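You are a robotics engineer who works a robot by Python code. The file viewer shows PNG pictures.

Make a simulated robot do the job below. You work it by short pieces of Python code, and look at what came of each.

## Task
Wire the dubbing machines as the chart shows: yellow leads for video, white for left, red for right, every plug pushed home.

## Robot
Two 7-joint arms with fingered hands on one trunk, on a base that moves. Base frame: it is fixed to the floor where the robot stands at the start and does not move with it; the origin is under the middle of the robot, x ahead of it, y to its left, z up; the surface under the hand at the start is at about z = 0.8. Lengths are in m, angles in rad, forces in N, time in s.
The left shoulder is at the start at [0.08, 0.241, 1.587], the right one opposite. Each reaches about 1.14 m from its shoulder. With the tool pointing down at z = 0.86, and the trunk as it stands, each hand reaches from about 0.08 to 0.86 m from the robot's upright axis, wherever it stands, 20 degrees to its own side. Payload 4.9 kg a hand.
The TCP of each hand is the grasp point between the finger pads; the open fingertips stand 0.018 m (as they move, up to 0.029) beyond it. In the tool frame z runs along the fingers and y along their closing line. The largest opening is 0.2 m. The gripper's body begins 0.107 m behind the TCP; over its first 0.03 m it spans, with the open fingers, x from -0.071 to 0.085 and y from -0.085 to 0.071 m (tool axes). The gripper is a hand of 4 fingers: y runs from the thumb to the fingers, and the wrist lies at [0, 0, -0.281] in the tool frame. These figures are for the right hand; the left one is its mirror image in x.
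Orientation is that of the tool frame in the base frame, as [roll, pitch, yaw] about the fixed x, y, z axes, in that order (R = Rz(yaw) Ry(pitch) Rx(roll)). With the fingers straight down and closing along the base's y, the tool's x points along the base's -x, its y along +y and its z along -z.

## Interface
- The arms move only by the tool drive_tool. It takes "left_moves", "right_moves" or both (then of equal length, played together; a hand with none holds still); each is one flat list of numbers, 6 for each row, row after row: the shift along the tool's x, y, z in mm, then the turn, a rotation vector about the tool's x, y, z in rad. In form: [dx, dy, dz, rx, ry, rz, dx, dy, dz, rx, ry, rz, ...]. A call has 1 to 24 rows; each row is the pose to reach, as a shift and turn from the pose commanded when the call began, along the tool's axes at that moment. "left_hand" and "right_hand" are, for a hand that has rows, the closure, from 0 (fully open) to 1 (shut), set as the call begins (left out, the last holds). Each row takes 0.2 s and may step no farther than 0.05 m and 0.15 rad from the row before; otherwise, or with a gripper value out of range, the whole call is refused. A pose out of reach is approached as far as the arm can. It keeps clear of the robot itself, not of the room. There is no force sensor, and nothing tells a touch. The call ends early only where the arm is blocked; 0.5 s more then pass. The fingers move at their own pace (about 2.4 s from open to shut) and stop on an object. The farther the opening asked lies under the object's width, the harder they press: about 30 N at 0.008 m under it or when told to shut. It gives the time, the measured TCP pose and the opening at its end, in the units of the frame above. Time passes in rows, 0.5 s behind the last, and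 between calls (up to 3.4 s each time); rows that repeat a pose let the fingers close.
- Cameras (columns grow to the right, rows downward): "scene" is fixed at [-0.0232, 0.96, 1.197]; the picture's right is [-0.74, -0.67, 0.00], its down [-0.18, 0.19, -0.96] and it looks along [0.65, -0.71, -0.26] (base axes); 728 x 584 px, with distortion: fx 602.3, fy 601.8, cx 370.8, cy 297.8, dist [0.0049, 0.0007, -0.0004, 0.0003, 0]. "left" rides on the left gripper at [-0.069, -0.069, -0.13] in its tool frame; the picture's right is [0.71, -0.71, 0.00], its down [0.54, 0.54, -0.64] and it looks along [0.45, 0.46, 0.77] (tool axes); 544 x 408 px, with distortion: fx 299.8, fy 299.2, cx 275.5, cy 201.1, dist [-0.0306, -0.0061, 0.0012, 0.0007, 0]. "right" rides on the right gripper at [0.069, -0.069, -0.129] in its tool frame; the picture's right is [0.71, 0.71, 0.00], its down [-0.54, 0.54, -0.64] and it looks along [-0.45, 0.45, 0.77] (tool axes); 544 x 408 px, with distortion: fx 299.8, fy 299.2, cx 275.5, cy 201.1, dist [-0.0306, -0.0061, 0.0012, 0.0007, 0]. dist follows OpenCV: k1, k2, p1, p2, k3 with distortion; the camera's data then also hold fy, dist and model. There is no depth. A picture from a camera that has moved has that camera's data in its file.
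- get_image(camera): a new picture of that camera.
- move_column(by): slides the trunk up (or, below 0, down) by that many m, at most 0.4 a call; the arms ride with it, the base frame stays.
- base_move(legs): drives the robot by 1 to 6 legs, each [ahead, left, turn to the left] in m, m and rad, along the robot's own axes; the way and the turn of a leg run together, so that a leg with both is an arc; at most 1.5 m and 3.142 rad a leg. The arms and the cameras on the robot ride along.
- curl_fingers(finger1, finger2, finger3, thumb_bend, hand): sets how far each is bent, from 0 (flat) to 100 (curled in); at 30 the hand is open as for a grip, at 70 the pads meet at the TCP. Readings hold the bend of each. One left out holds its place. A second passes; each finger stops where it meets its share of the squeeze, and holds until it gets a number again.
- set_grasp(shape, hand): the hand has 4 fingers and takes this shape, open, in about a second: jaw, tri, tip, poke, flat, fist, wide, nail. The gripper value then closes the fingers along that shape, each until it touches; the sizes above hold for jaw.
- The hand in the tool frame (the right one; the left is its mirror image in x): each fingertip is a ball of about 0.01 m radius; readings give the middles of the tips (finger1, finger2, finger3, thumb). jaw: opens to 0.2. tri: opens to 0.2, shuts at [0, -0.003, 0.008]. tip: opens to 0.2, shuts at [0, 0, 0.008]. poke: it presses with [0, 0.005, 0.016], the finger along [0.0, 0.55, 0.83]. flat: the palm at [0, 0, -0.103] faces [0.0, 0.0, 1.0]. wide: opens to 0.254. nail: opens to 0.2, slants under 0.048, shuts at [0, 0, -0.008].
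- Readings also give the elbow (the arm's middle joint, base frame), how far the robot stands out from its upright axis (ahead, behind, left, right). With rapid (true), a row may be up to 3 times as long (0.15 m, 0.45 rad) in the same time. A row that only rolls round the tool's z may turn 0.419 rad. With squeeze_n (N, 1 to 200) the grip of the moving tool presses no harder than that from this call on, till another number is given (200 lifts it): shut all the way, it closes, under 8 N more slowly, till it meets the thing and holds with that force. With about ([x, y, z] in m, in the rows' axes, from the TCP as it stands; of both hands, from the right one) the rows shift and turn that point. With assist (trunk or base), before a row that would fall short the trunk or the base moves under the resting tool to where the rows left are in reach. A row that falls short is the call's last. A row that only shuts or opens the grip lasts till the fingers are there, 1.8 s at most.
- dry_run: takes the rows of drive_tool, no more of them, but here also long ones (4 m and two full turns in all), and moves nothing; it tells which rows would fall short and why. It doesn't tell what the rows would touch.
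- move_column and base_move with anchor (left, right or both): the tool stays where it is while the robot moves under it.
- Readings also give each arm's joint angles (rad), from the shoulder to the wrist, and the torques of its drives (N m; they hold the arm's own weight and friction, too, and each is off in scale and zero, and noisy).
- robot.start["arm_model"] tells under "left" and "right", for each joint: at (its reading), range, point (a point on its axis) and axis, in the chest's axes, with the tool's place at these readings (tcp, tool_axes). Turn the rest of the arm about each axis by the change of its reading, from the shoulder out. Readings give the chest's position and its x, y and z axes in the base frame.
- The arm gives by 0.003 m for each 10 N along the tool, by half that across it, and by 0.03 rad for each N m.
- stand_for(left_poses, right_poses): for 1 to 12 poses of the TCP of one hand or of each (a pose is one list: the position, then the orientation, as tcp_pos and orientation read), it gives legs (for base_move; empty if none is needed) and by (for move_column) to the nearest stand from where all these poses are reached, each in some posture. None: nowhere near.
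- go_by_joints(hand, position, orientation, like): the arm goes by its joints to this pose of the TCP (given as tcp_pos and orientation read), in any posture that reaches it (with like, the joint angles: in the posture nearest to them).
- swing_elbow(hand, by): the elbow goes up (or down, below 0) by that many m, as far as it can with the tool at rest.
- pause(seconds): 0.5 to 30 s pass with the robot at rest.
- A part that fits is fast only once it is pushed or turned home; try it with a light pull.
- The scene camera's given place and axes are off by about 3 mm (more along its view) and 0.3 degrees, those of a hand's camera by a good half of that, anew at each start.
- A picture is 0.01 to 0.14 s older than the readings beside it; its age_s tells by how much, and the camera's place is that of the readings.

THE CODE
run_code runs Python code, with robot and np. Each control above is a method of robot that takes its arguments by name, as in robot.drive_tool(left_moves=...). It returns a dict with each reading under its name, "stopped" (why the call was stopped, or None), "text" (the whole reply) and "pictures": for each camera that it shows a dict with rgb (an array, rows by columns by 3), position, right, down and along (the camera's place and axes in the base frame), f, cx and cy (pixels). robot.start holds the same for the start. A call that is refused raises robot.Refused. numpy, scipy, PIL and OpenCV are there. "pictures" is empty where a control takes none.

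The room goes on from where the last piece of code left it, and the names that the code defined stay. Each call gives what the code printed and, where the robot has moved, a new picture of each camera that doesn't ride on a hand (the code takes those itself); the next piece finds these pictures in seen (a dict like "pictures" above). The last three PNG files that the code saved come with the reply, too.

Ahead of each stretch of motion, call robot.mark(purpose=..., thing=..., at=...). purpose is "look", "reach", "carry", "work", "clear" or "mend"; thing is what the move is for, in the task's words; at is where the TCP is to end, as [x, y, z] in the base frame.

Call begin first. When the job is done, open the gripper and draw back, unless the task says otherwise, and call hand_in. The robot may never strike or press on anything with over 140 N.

Request:
begin()

```text
The code runs in /workdir/runs/start0.
clock: 0.0
left_tcp_pos: [0.7274, 0.327, 1.0835]
left_orientation: [3.141, -0.002, 3.141]
left_width: 0.1999
left_shape: jaw
left_bend: [30.0, 30.0, 30.0, 30.0]
left_fingertips: [[-0.1091, 0.0008, 0.0082], [-0.0004, 0.1102, 0.0078], [0.1103, -0.0002, 0.0079], [-0.0004, -0.1101, 0.0081]]
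left_joint angles: [-0.054, 0.536, 0.269, 1.506, -0.15, -2.018, 1.325]
left_joint torques: [-0.68, 30.36, -3.37, 10.74, 0.12, 0.04, 0.03]
left_elbow: [0.3407, 0.2398, 1.225]
right_tcp_pos: [0.6248, -0.2359, 1.1613]
right_orientation: [-3.141, -0.001, 3.141]
right_width: 0.1999
right_shape: jaw
right_bend: [30.0, 30.0, 30.0, 30.0]
right_fingertips: [[0.1091, 0.0005, 0.0077], [-0.0001, 0.1095, 0.0078], [-0.1097, -0.0001, 0.0079], [0.0005, -0.1098, 0.0081]]
right_joint angles: [0.897, 0.82, -1.29, 1.936, 0.892, -2.016, -0.805]
right_joint torques: [-0.3, 26.14, 10.37, 7.32, -0.1, -0.07, 0.03]
right_elbow: [0.321, -0.4767, 1.2906]
trunk travel left (down, up): [-0.605, 0.235]
robot x, y, heading: [0.0015, -0.0002, -0.003]
stands out: [0.849, 0.3, 0.447, 0.569]
chest position: [0.0075, -0.0009, 1.5883]
chest axes: [[1.0, 0.0, -0.0046], [0.0, 1.0, 0.0005], [0.0046, -0.0005, 1.0]]
at 0 s; pictures: scene
```

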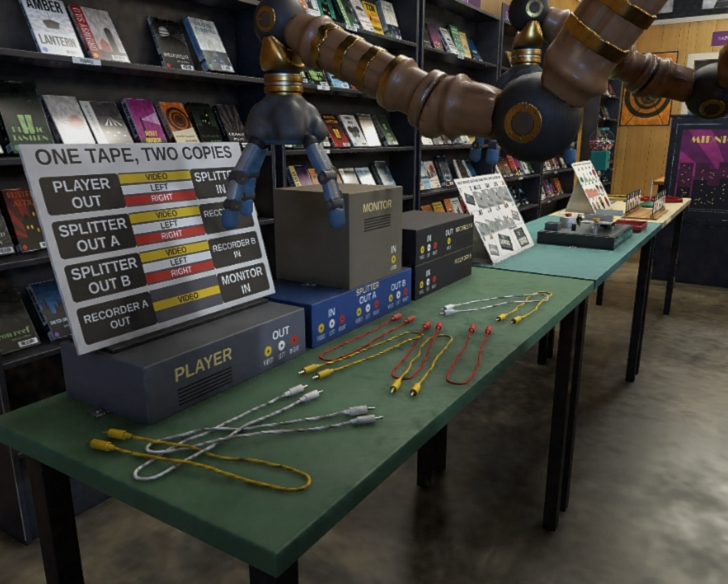

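```python
from PIL import Image
import cv2, json
print({k:(v if k not in('pictures',) else None) for k,v in robot.start.items() if k!='text'})
def save(p,name,scale=1,crop=None):
    im=p['rgb'] if isinstance(p,dict) else p
    if crop is not None: im=im[crop[1]:crop[3],crop[0]:crop[2]]
    im=cv2.resize(im,None,fx=scale,fy=scale,interpolation=cv2.INTER_CUBIC)
    Image.fromarray(im).save(name)
P={}
for c in ['scene','left','right']:
    r=robot.get_image(camera=c)
    P[c]=r['pictures'][c]
    print(c,{k:v for k,v in P[c].items() if k!='rgb'})
    save(P[c],c+'.png',2)
```

```text
{'stopped': None, 'clock': 0.0, 'left_tcp_pos': [0.7274, 0.327, 1.0835], 'left_orientation': [3.141, -0.002, 3.141], 'left_width': 0.1999, 'left_shape': 'jaw', 'left_bend': [30.0, 30.0, 30.0, 30.0], 'left_fingertips': [[-0.1091, 0.0008, 0.0082], [-0.0004, 0.1102, 0.0078], [0.1103, -0.0002, 0.0079], [-0.0004, -0.1101, 0.0081]], 'left_joint angles': [-0.054, 0.536, 0.269, 1.506, -0.15, -2.018, 1.325], 'left_joint torques': [-0.68, 30.36, -3.37, 10.74, 0.12, 0.04, 0.03], 'left_elbow': [0.3407, 0.2398, 1.225], 'right_tcp_pos': [0.6248, -0.2359, 1.1613], 'right_orientation': [-3.141, -0.001, 3.141], 'right_width': 0.1999, 'right_shape': 'jaw', 'right_bend': [30.0, 30.0, 30.0, 30.0], 'right_fingertips': [[0.1091, 0.0005, 0.0077], [-0.0001, 0.1095, 0.0078], [-0.1097, -0.0001, 0.0079], [0.0005, -0.1098, 0.0081]], 'right_joint angles': [0.897, 0.82, -1.29, 1.936, 0.892, -2.016, -0.805], 'right_joint torques': [-0.3, 26.14, 10.37, 7.32, -0.1, -0.07, 0.03], 'right_elbow': [0.321, -0.4767, 1.2906], 'trunk travel left (down, up)': [-0.605, 0.235], 'robot x, y, heading': [0.0015, -0.0002, -0.003], 'stands out': [0.849, 0.3, 0.447, 0.569], 'chest position': [0.0075, -0.0009, 1.5883], 'chest axes': [[1.0, 0.0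, -0.0046], [0.0, 1.0, 0.0005], [0.0046, -0.0005, 1.0]], 'pictures': None, 'arm_model': {'left': {'at': [-0.05323, 0.53669, 0.2693, 1.5057, -0.1508, -2.0183, 1.32505], 'range': [[-1.8675, 1.8675], [-1.15192, 2.16421], [-2.56563, 2.56563], [0.03491, 2.56563], [-2.86234, 2.86234], [-2.00713, 2.00713], [-3.00197, 3.00197]], 'point': [[0.0721, 0.2418, 0.1107], [0.0727, 0.2418, 0.0004], [0.1417, 0.2381, -0.1146], [0.3375, 0.2386, -0.3623], [0.4715, 0.2658, -0.341], [0.716, 0.3275, -0.2175], [0.7165, 0.3274, -0.2875]], 'axis': [[-0.0046, 0.0005, 1.0], [-0.0532, -0.9986, 0.0003], [-0.5145, 0.0277, 0.857], [0.1763, -0.9747, 0.1373], [-0.8708, -0.2195, -0.4398], [0.2433, -0.97, 0.0024], [-0.0082, 0.0004, 1.0]], 'slides': [False, False, False, False, False, False, False], 'tcp': [0.7183, 0.3273, -0.4982], 'tool_axes': [[-1.0, 0.0, -0.0082], [0.0, 1.0, -0.0004], [0.0082, -0.0004, -1.0]]}, 'right': {'at': [0.89745, 0.82065, -1.28945, 1.9354, 0.89134, -2.01638, -0.80529], 'range': [[-1.8675, 1.8675], [-1.15192, 2.16421], [-2.56563, 2.56563], [0.03491, 2.56563], [-2.86234, 2.86234], [-2.00713, 2.00713], [-3.00197, 3.00197]], 'point': [[0.0721, -0.24, 0.1109], [0.0727, -0.2401, 0.0006], [0.1343, -0.3169, -0.0905], [0.314, -0.4774, -0.2946], [0.4301, -0.4102, -0.2603], [0.6118, -0.2346, -0.138], [0.6123, -0.2346, -0.208]], 'axis': [[0.0046, -0.0005, -1.0], [-0.7817, -0.6236, -0.0033], [0.4594, -0.5723, -0.6793], [0.1881, -0.6848, 0.7041], [0.6472, 0.6256, 0.4356], [0.6929, -0.721, 0.0062], [0.0079, -0.0009, -1.0]], 'slides': [False, False, False, False, False, False, False], 'tcp': [0.614, -0.2348, -0.4187], 'tool_axes': [[-1.0, -0.0001, -0.0079], [-0.0001, 1.0, -0.0009], [0.0079, -0.0009, -1.0]]}}}
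scene {'position': array([-0.0232,  0.96  ,  1.197 ]), 'right': array([-0.7385, -0.6743,  0.    ]), 'down': array([-0.1773,  0.1942, -0.9648]), 'along': array([ 0.6506, -0.7125, -0.2629]), 'f': 602.3, 'cx': 370.8, 'cy': 297.8, 'fy': 601.8, 'dist': array([ 0.0049,  0.0007, -0.0004,  0.0003,  0.    ]), 'model': 'radial', 'age_s': 0.027}
left {'position': array([0.7973, 0.2593, 1.2119]), 'right': array([-7.067e-01, -7.075e-01, -1.000e-04]), 'down': array([-0.5411,  0.5405,  0.6443]), 'along': array([-0.4558,  0.4554, -0.7648]), 'f': 299.8, 'cx': 275.5, 'cy': 201.1, 'fy': 299.2, 'dist': array([-0.0306, -0.0061,  0.0012,  0.0007,  0.    ]), 'model': 'radial', 'age_s': 0.02}
right {'position': array([ 0.5562, -0.3052,  1.2907]), 'right': array([-0.7077,  0.7066,  0.0008]), 'down': array([0.5422, 0.5423, 0.6418]), 'along': array([ 0.453 ,  0.4547, -0.7669]), 'f': 299.8, 'cx': 275.5, 'cy': 201.1, 'fy': 299.2, 'dist': array([-0.0306, -0.0061,  0.0012,  0.0007,  0.    ]), 'model': 'radial', 'age_s': 0.033}
at 0 s; pictures: scene.png, left.png, right.png
```

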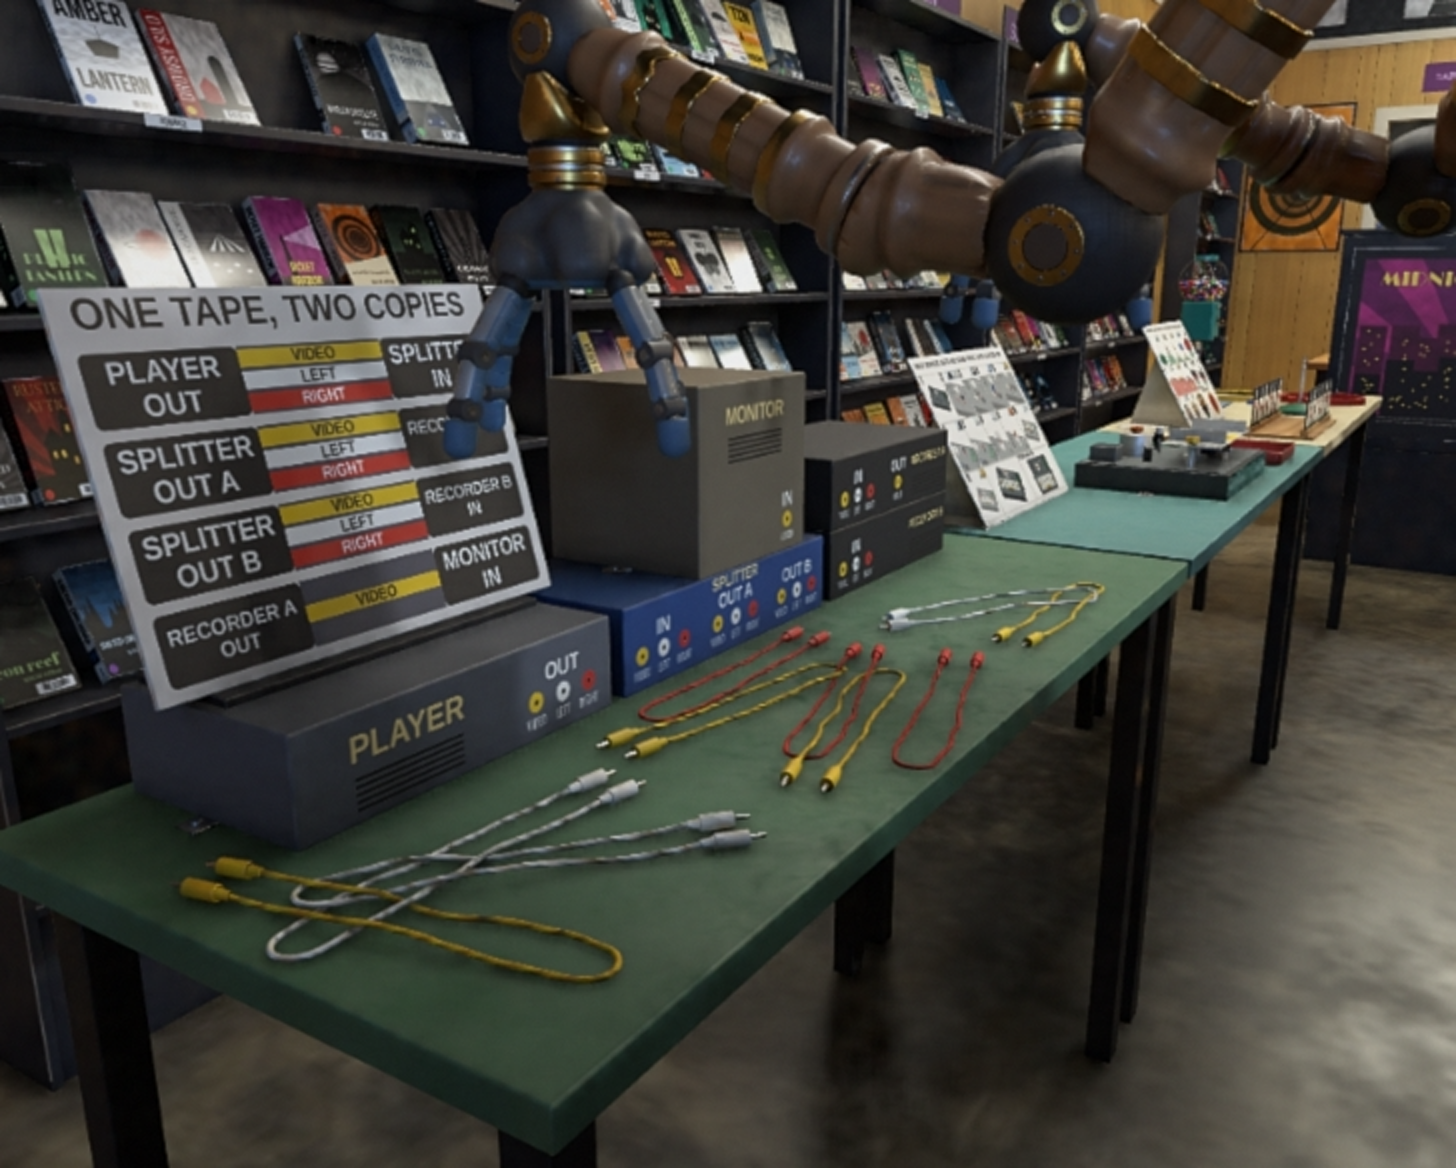

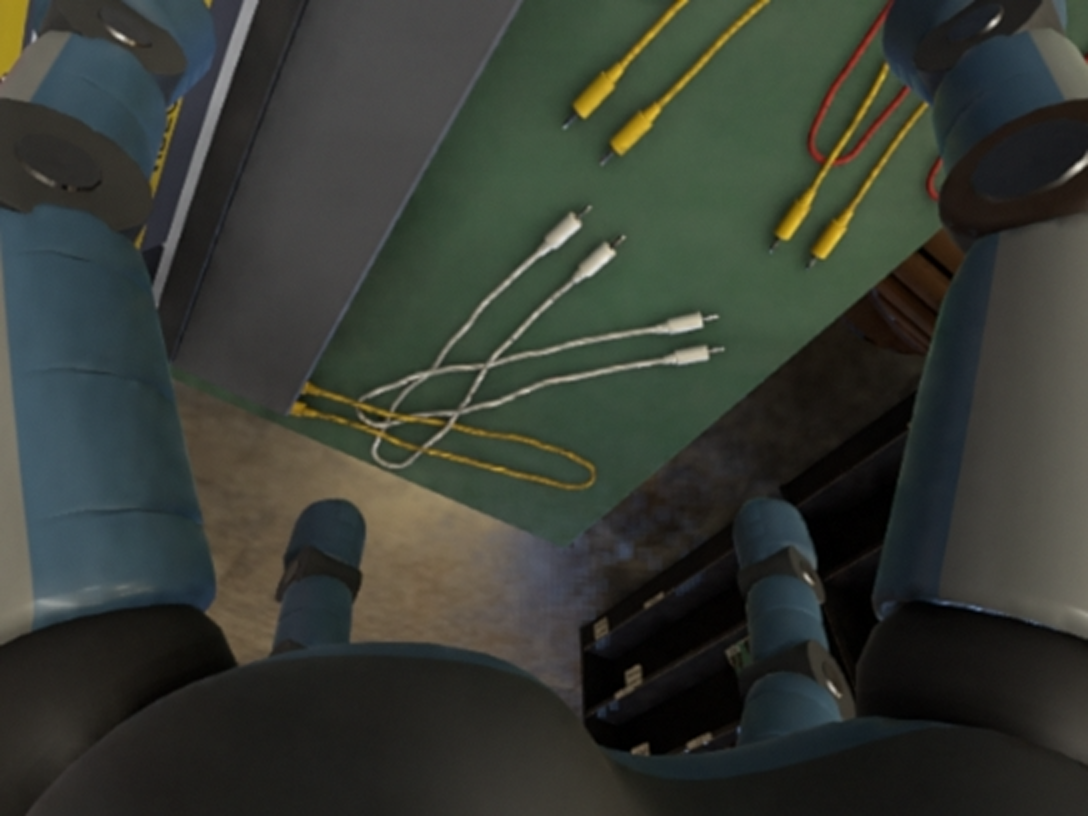

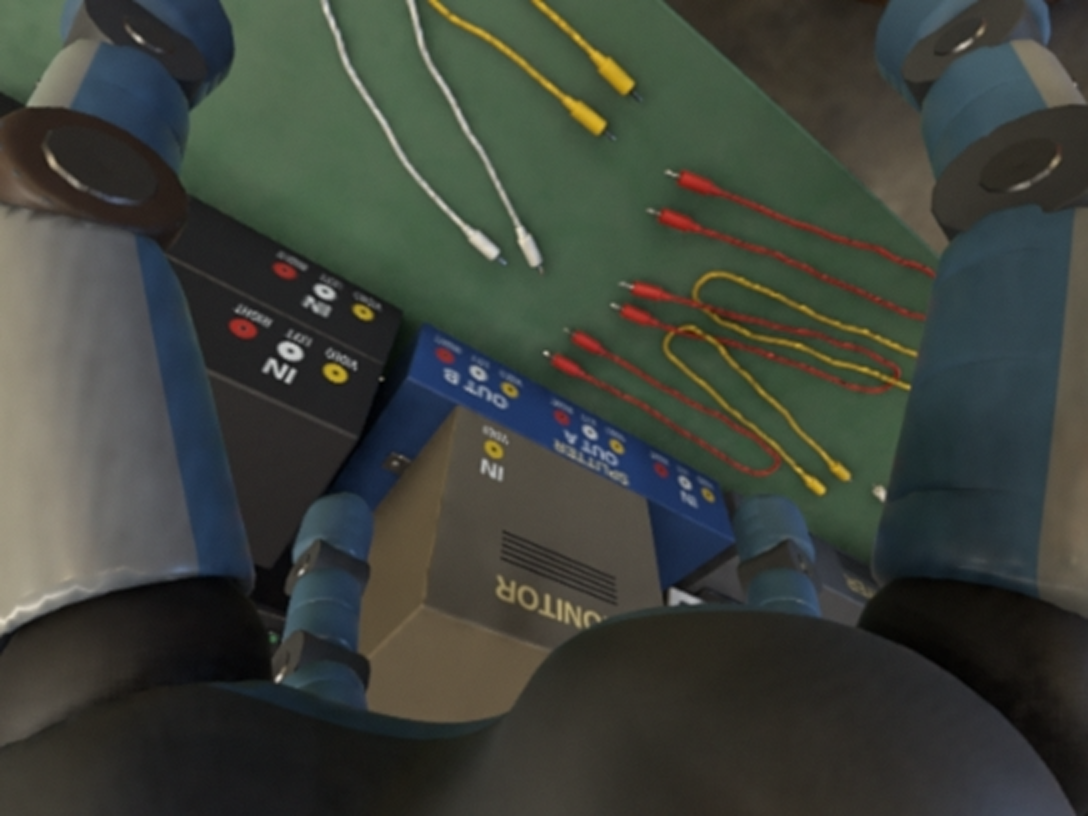

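```python
def grab(c,n=1):
    ps=[robot.get_image(camera=c)['pictures'][c] for i in range(n)]
    p=dict(ps[-1]); 
    if n>1: p['rgb']=np.mean([q['rgb'].astype(float) for q in ps],0).round().astype(np.uint8)
    return p
for c in P: P[c]=grab(c,6)
P0=dict(P)
save(P['scene'],'a.png',4,(10,130,310,430))
save(P['scene'],'b.png',6,(250,180,490,380))
save(P['scene'],'c.png',5,(280,270,570,430))
```

```text
at 0 s; pictures: a.png, b.png, c.png
```

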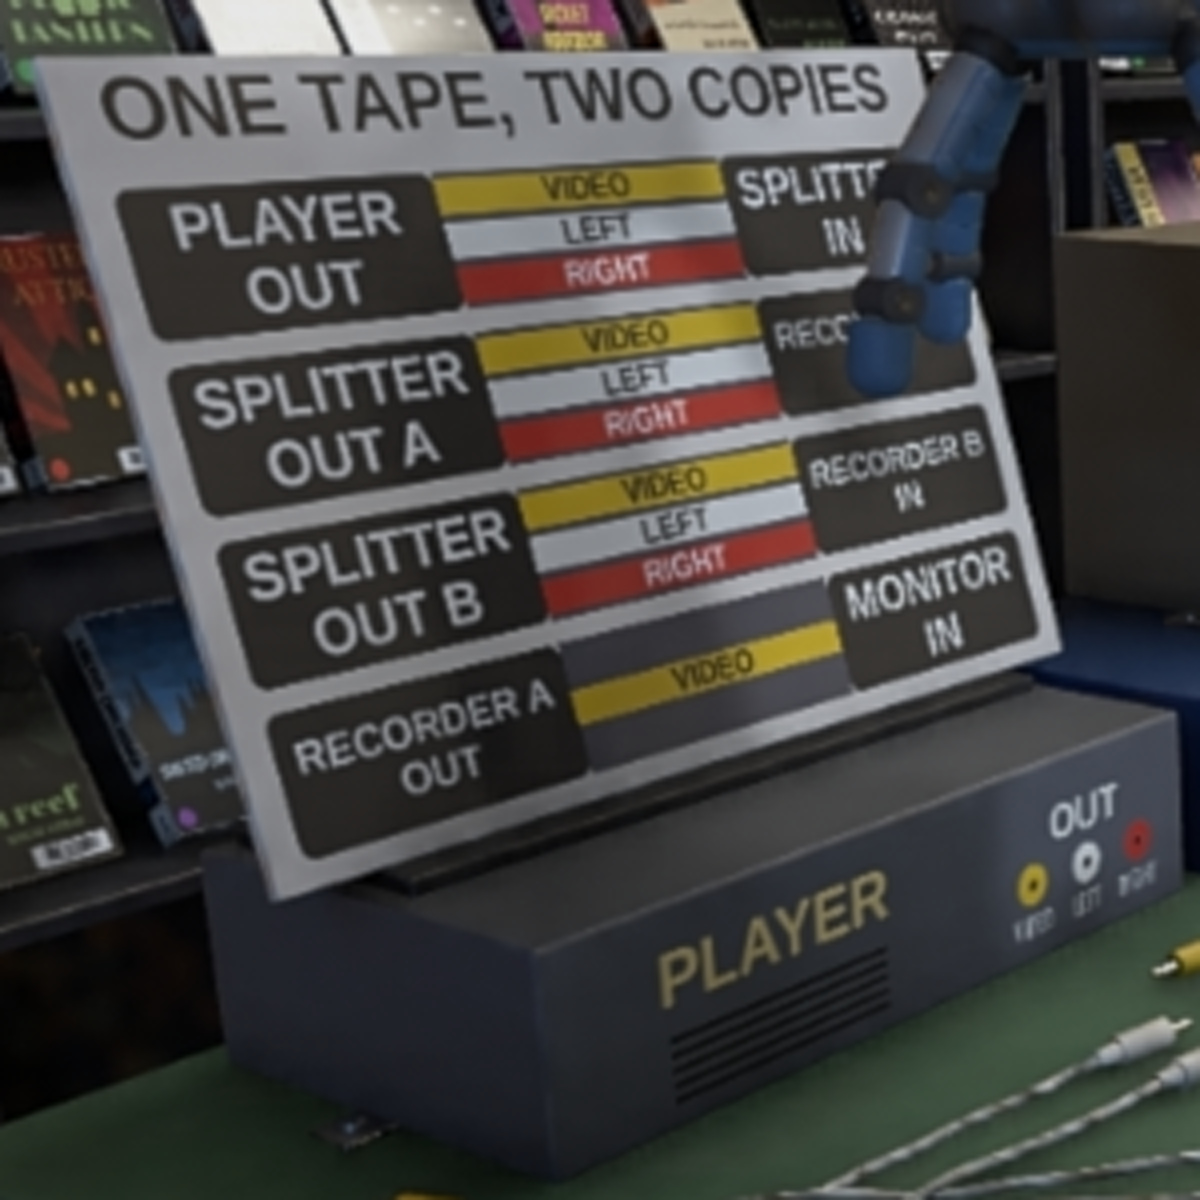

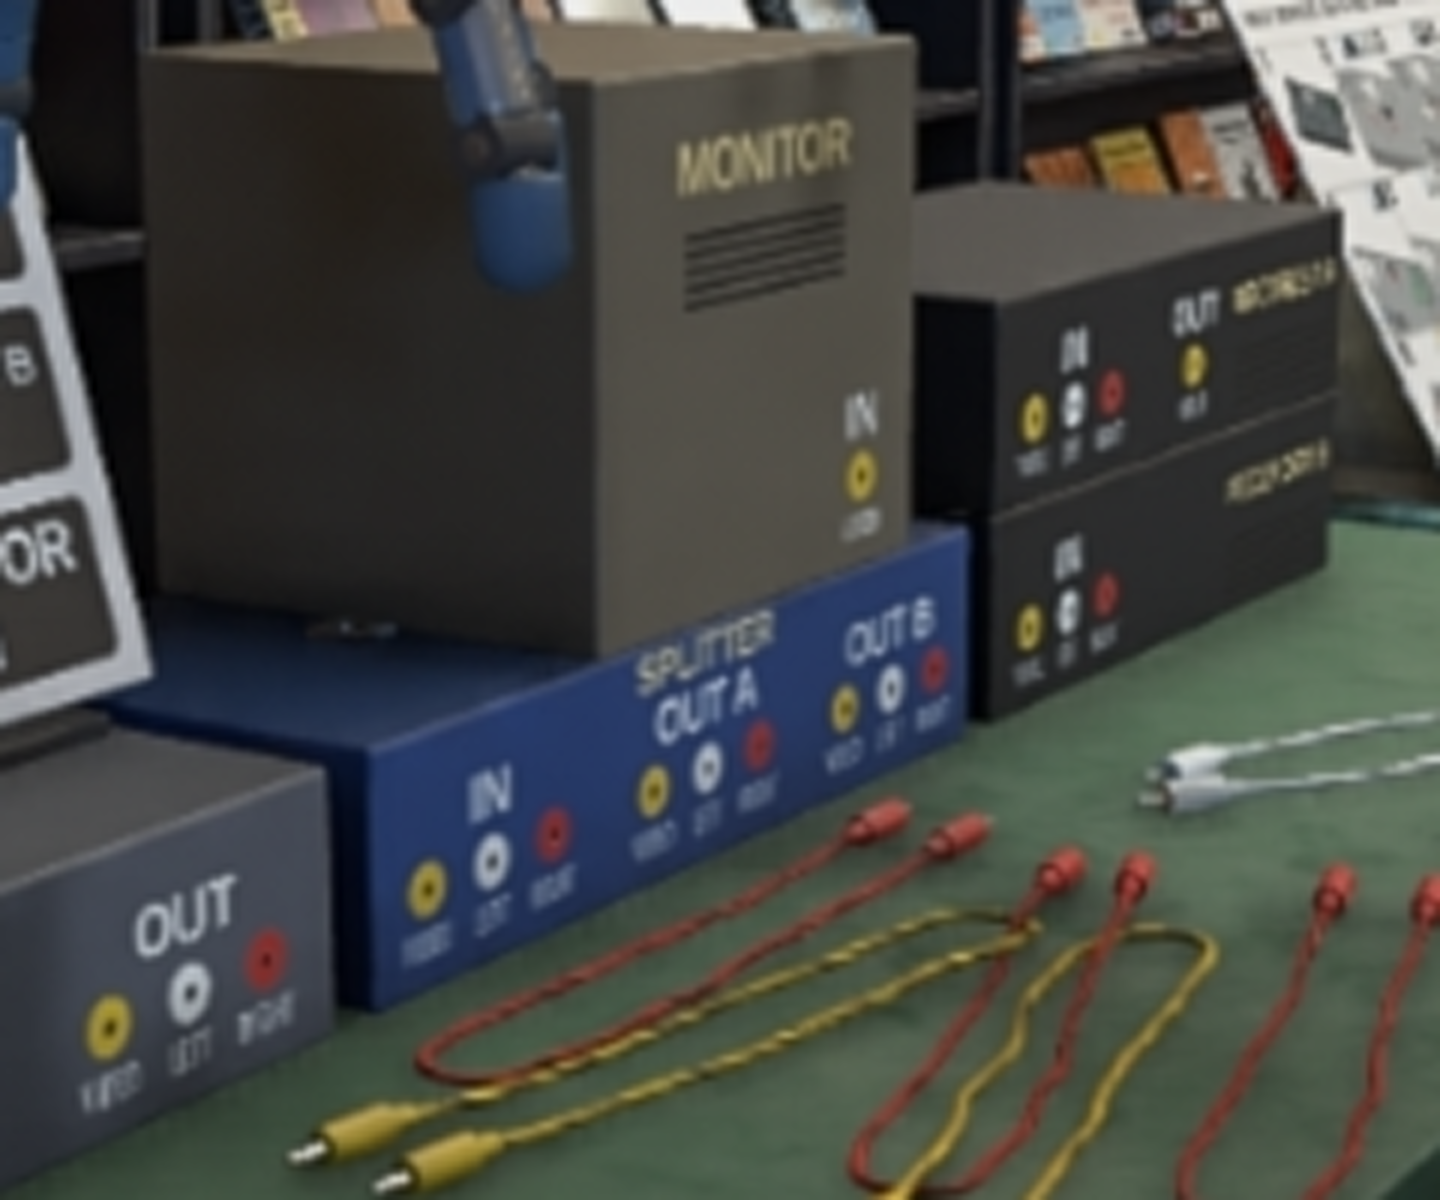

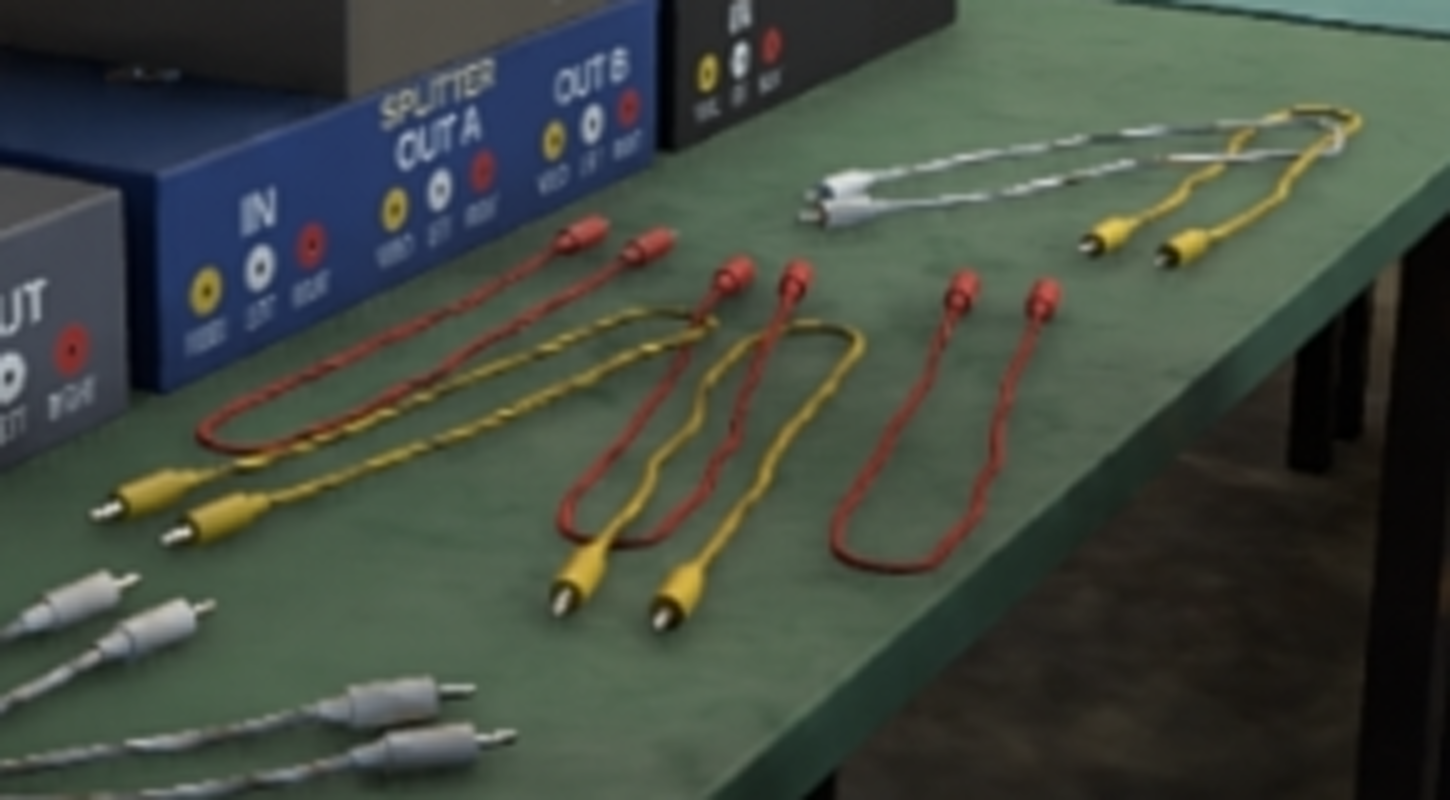

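```python
from scipy.spatial.transform import Rotation as Rot
from scipy.optimize import least_squares
np.set_printoptions(precision=4,suppress=True,linewidth=160)
def camR(p):
    M=np.stack([p['right'],p['down'],p['along']],1).astype(float)
    u,s,vt=np.linalg.svd(M); return u@vt
def Kof(p): return np.array([[p['f'],0,p['cx']],[0,p['fy'],p['cy']],[0,0,1.]])
def proj(p,X):
    X=np.asarray(X,float); sh=X.shape[:-1]
    c=(X.reshape(-1,3)-p['position'])@camR(p)
    z=np.where(c[:,2]>1e-4,c[:,2],np.nan)
    x=c[:,0]/z;y=c[:,1]/z;r2=x*x+y*y
    k1,k2,p1,p2,k3=p['dist']
    r2=np.where(r2<3,r2,np.nan)
    rad=1+k1*r2+k2*r2**2+k3*r2**3
    xd=x*rad+2*p1*x*y+p2*(r2+2*x*x); yd=y*rad+p1*(r2+2*y*y)+2*p2*x*y
    return np.stack([p['f']*xd+p['cx'],p['fy']*yd+p['cy']],-1).reshape(sh+(2,))
def ray(p,uv):
    uv=np.asarray(uv,float).reshape(-1,1,2)
    n=cv2.undistortPointsIter(uv,Kof(p),np.asarray(p['dist'],float),None,None,(cv2.TERM_CRITERIA_COUNT|cv2.TERM_CRITERIA_EPS,50,1e-10)).reshape(-1,2)
    d=np.c_[n,np.ones(len(n))]@camR(p).T
    d/=np.linalg.norm(d,axis=1)[:,None]
    return d[0] if len(d)==1 else d
def onplane(p,uv,val,ax=2):
    d=ray(p,uv); o=np.asarray(p['position'])
    t=(val-o[ax])/d[...,ax]
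    return o+d*np.asarray(t)[...,None]
def tri(obs):
    A=np.zeros((3,3));b=np.zeros(3)
    for p,uv in obs:
        d=ray(p,uv);M=np.eye(3)-np.outer(d,d);A+=M;b+=M@p['position']
    X=np.linalg.solve(A,b)
    X=least_squares(lambda X:np.concatenate([proj(p,X)-uv for p,uv in obs]),X).x
    return X,[np.round(proj(p,X)-uv,1) for p,uv in obs]
def rect(p,o,ex,ey,w,h,res):
    # picture of a plane: origin o is top-left, ex right, ey down
    I,J=np.meshgrid(np.arange(int(w/res)),np.arange(int(h/res)))
    X=np.asarray(o)+I[...,None]*res*np.asarray(ex)+J[...,None]*res*np.asarray(ey)
    uv=np.nan_to_num(proj(p,X),nan=-10).astype(np.float32)
    return cv2.remap(p['rgb'],uv[...,0],uv[...,1],cv2.INTER_CUBIC)
def topview(p,z,x0=0.3,x1=0.9,y0=-0.7,y1=0.7,res=0.001,grid=0.05):
    im=rect(p,[x1,y1,z],[0,-1,0],[-1,0,0],y1-y0,x1-x0,res).copy()
    if grid:
        for x in np.arange(np.ceil(x0/grid)*grid,x1,grid):
            j=int(round((x1-x)/res)); cv2.line(im,(0,j),(8,j),(0,255,255),1); cv2.putText(im,'%.2f'%x,(10,j+4),0,0.4,(0,255,255),1)
        for y in np.arange(np.ceil(y0/grid)*grid,y1,grid):
            i=int(round((y1-y)/res)); cv2.line(im,(i,0),(i,8),(0,255,255),1); cv2.putText(im,'%.2f'%y,(i-14,22),0,0.4,(0,255,255),1)
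    return im
S=P['scene'];L=P['left'];R=P['right']
def px(u,v,sc=2,off=(0,0)): return np.array([(u+.5)/sc-.5+off[0],(v+.5)/sc-.5+off[1]])
for nm,s,l in [('w',(600,778),(565,229)),('w',(625,791),(598,259)),('w',(715,822),(685,323)),('w',(730,839),(692,354)),('y',(621,738),(594,95)),('y',(650,747),(631,134)),('corner',(555,1105),(565,548))]:
    print(nm,tri([(S,px(*s)),(L,px(*l))]))
for nm,s,l in [('r',(945,657),(678,220)),('r',(977,659),(697,183)),('y',(1003,634),(588,118)),('y',(1035,638),(616,76))]:
    print(nm,tri([(S,px(*s)),(R,px(*l))]))
o=(250,180)
for nm,s,l in [('inY',(426,889),(708,495)),('inW',(491,861),(684,483)),('inR',(552,836),(661,470)),('aY',(653,791),(616,446)),('aW',(707,769),(589,432)),('aR',(759,746),(562,417)),('bY',(844,708),(510,389)),('bW',(890,690),(478,372)),('bR',(934,669),(445,355)),('mon',(861,476),(493,450)),('RAy',(1034,417),(335,372)),('RAw',(1074,404),(290,351)),('RAr',(1112,392),(243,328)),('RBy',(1028,626),(363,311)),('RBw',(1067,610),(324,291)),('RBr',(1105,595),(284,270))]:
    print(nm,tri([(S,px(*s,6,o)),(R,px(*l))]))
for c in P: save(topview(P[c],0.805),'t_'+c+'.png')
```

```text
w (array([0.662 , 0.3796, 0.8034]), [array([-0.7,  0. ]), array([ 0.6, -0. ])])
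w (array([0.6287, 0.3802, 0.8027]), [array([ 0.6, -0. ]), array([-0.6,  0. ])])
w (array([0.5392, 0.3698, 0.8023]), [array([ 1.8, -0.4]), array([-1.9, -0.1])])
w (array([0.5112, 0.384 , 0.8033]), [array([ 1.7, -0.4]), array([-2. , -0.2])])
y (array([0.7141, 0.3062, 0.8019]), [array([ 1.1, -0.1]), array([-0.8,  0. ])])
y (array([0.6797, 0.3048, 0.8026]), [array([ 0.8, -0.1]), array([-0.6, -0. ])])
corner (array([0.3871, 0.6475, 0.7983]), [array([0., 0.]), array([-0.,  0.])])
r (array([ 0.6291, -0.0796,  0.799 ]), [array([2.6, 1.1]), array([-0.7,  2.1])])
r (array([ 0.5984, -0.0946,  0.8   ]), [array([3.1, 1.1]), array([-0.9,  2.3])])
y (array([ 0.6271, -0.1953,  0.7989]), [array([2.8, 0.9]), array([-0.7,  1.8])])
y (array([ 0.5918, -0.2029,  0.8003]), [array([2.7, 0.7]), array([-0.7,  1.6])])
inY (array([0.8028, 0.1984, 0.8294]), [array([0.9, 0.9]), array([-0.3,  1.5])])
inW (array([0.81  , 0.1621, 0.8289]), [array([0.9, 0.9]), array([-0.3,  1.4])])
inR (array([0.8157, 0.1273, 0.8283]), [array([1., 1.]), array([-0.3,  1.4])])
aY (array([0.8273, 0.0641, 0.8277]), [array([1.2, 1.1]), array([-0.4,  1.6])])
aW (array([0.8339, 0.0286, 0.8271]), [array([1.1, 1. ]), array([-0.3,  1.4])])
aR (array([ 0.8395, -0.0066,  0.8271]), [array([1.3, 1.2]), array([-0.4,  1.5])])
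bY (array([ 0.8507, -0.0693,  0.8266]), [array([1.5, 1.3]), array([-0.4,  1.7])])
bW (array([ 0.8575, -0.1054,  0.8255]), [array([1.5, 1.3]), array([-0.4,  1.6])])
bR (array([ 0.8639, -0.1412,  0.8259]), [array([1.6, 1.3]), array([-0.4,  1.6])])
mon (array([ 0.8536, -0.0799,  0.9167]), [array([1.1, 1.1]), array([-0.2,  1.1])])
RAy (array([ 0.8792, -0.2241,  0.9149]), [array([1.7, 1.6]), array([-0.3,  1.5])])
RAw (array([ 0.8858, -0.2601,  0.915 ]), [array([1.6, 1.5]), array([-0.3,  1.3])])
RAr (array([ 0.8923, -0.2962,  0.9145]), [array([1.7, 1.5]), array([-0.3,  1.3])])
RBy (array([ 0.8787, -0.2242,  0.8253]), [array([2.1, 1.6]), array([-0.5,  1.8])])
RBw (array([ 0.8858, -0.2606,  0.8247]), [array([2. , 1.5]), array([-0.4,  1.7])])
RBr (array([ 0.8924, -0.2966,  0.8241]), [array([2. , 1.4]), array([-0.4,  1.5])])
at 0 s; pictures: t_scene.png, t_left.png, t_right.png
```

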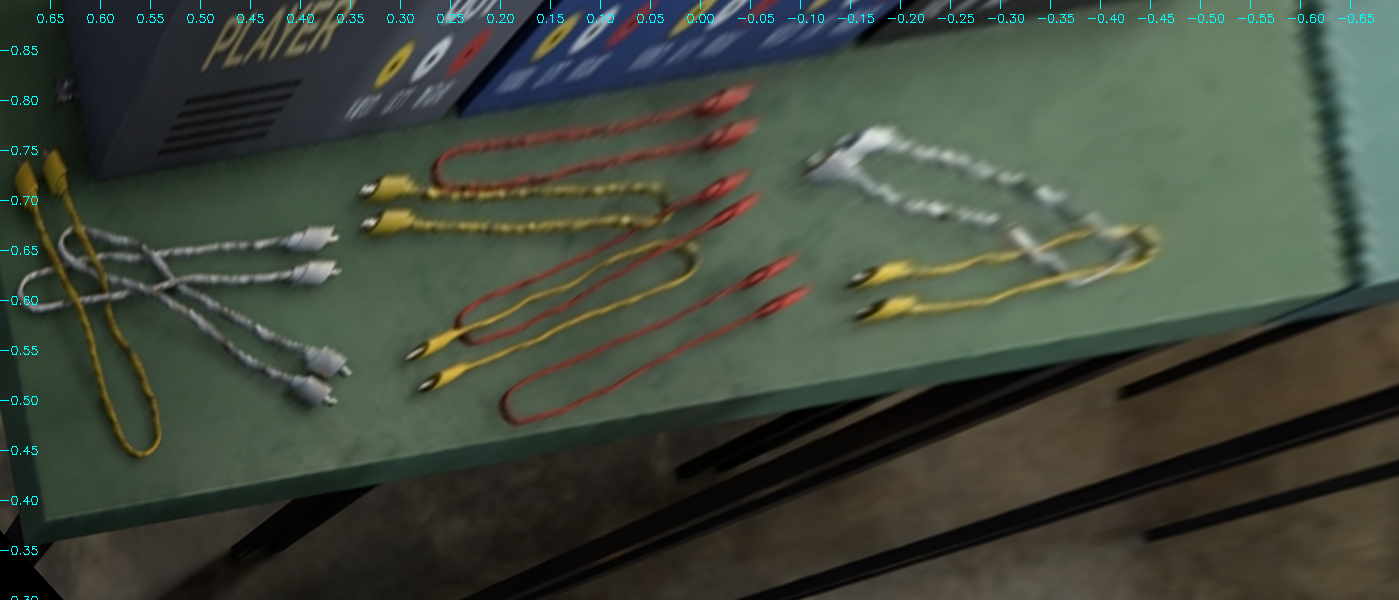

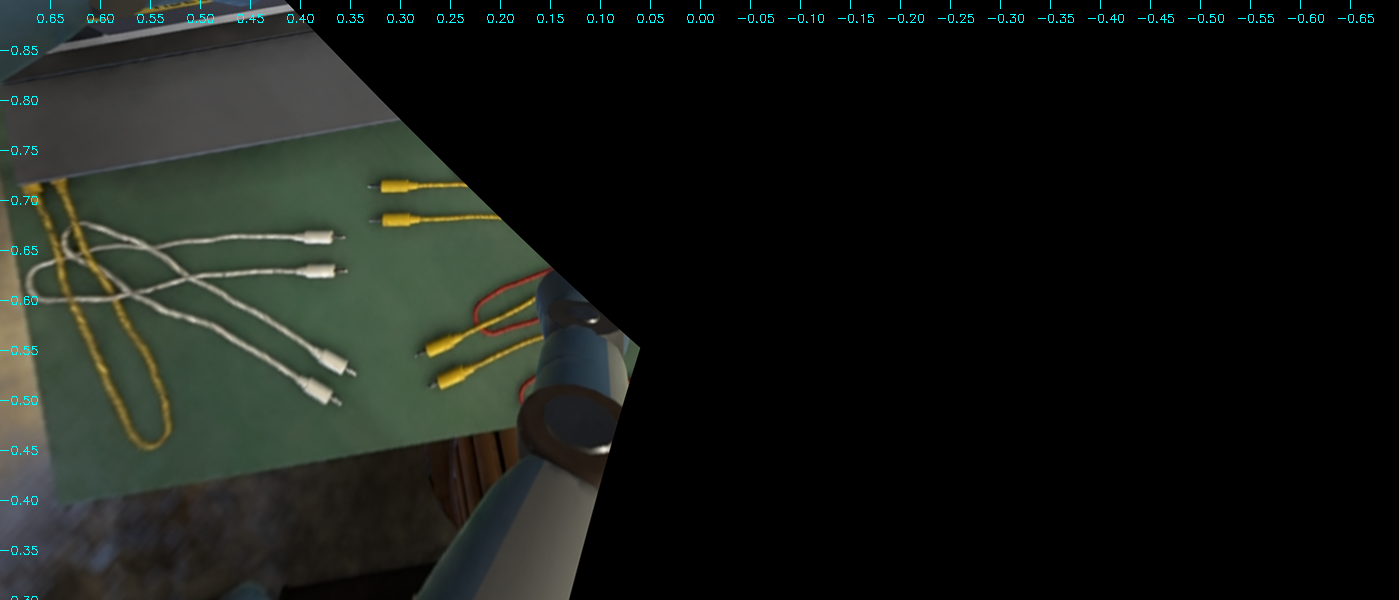

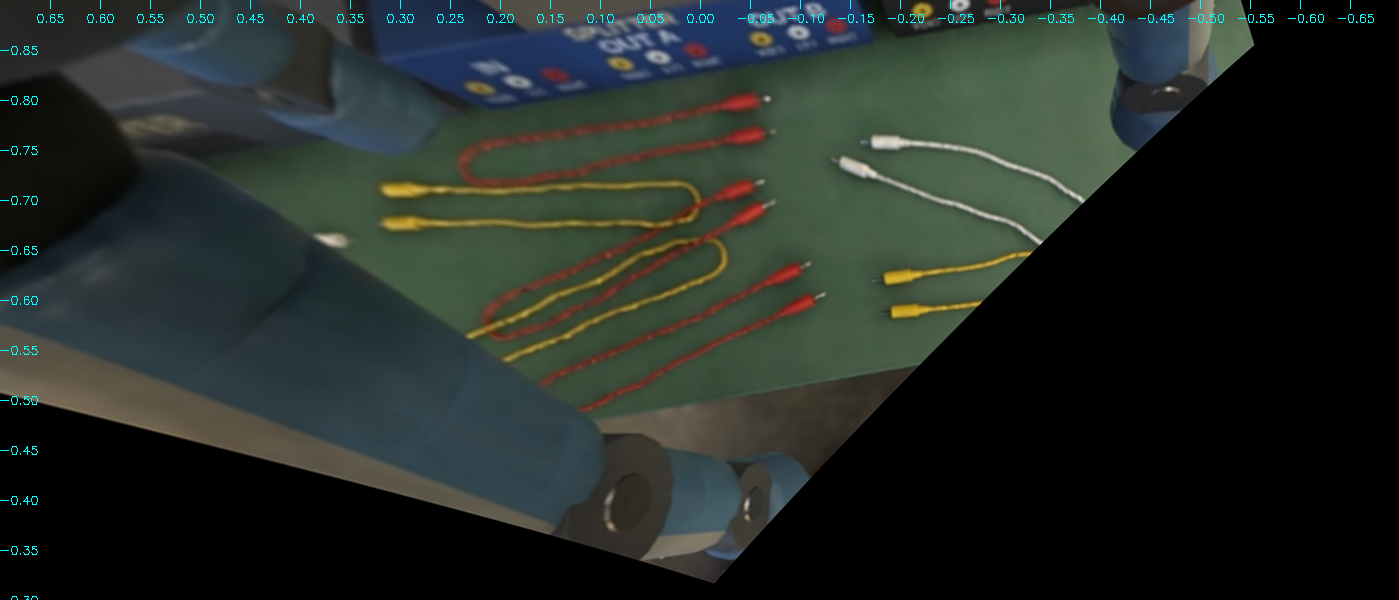

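```python
save(S,'a.png',8,(205,70,365,240))
save(L,'b.png',8,(255,20,400,200))
save(L,'c.png',5,(110,220,450,400))
```

```text
at 0 s; pictures: a.png, b.png, c.png
```

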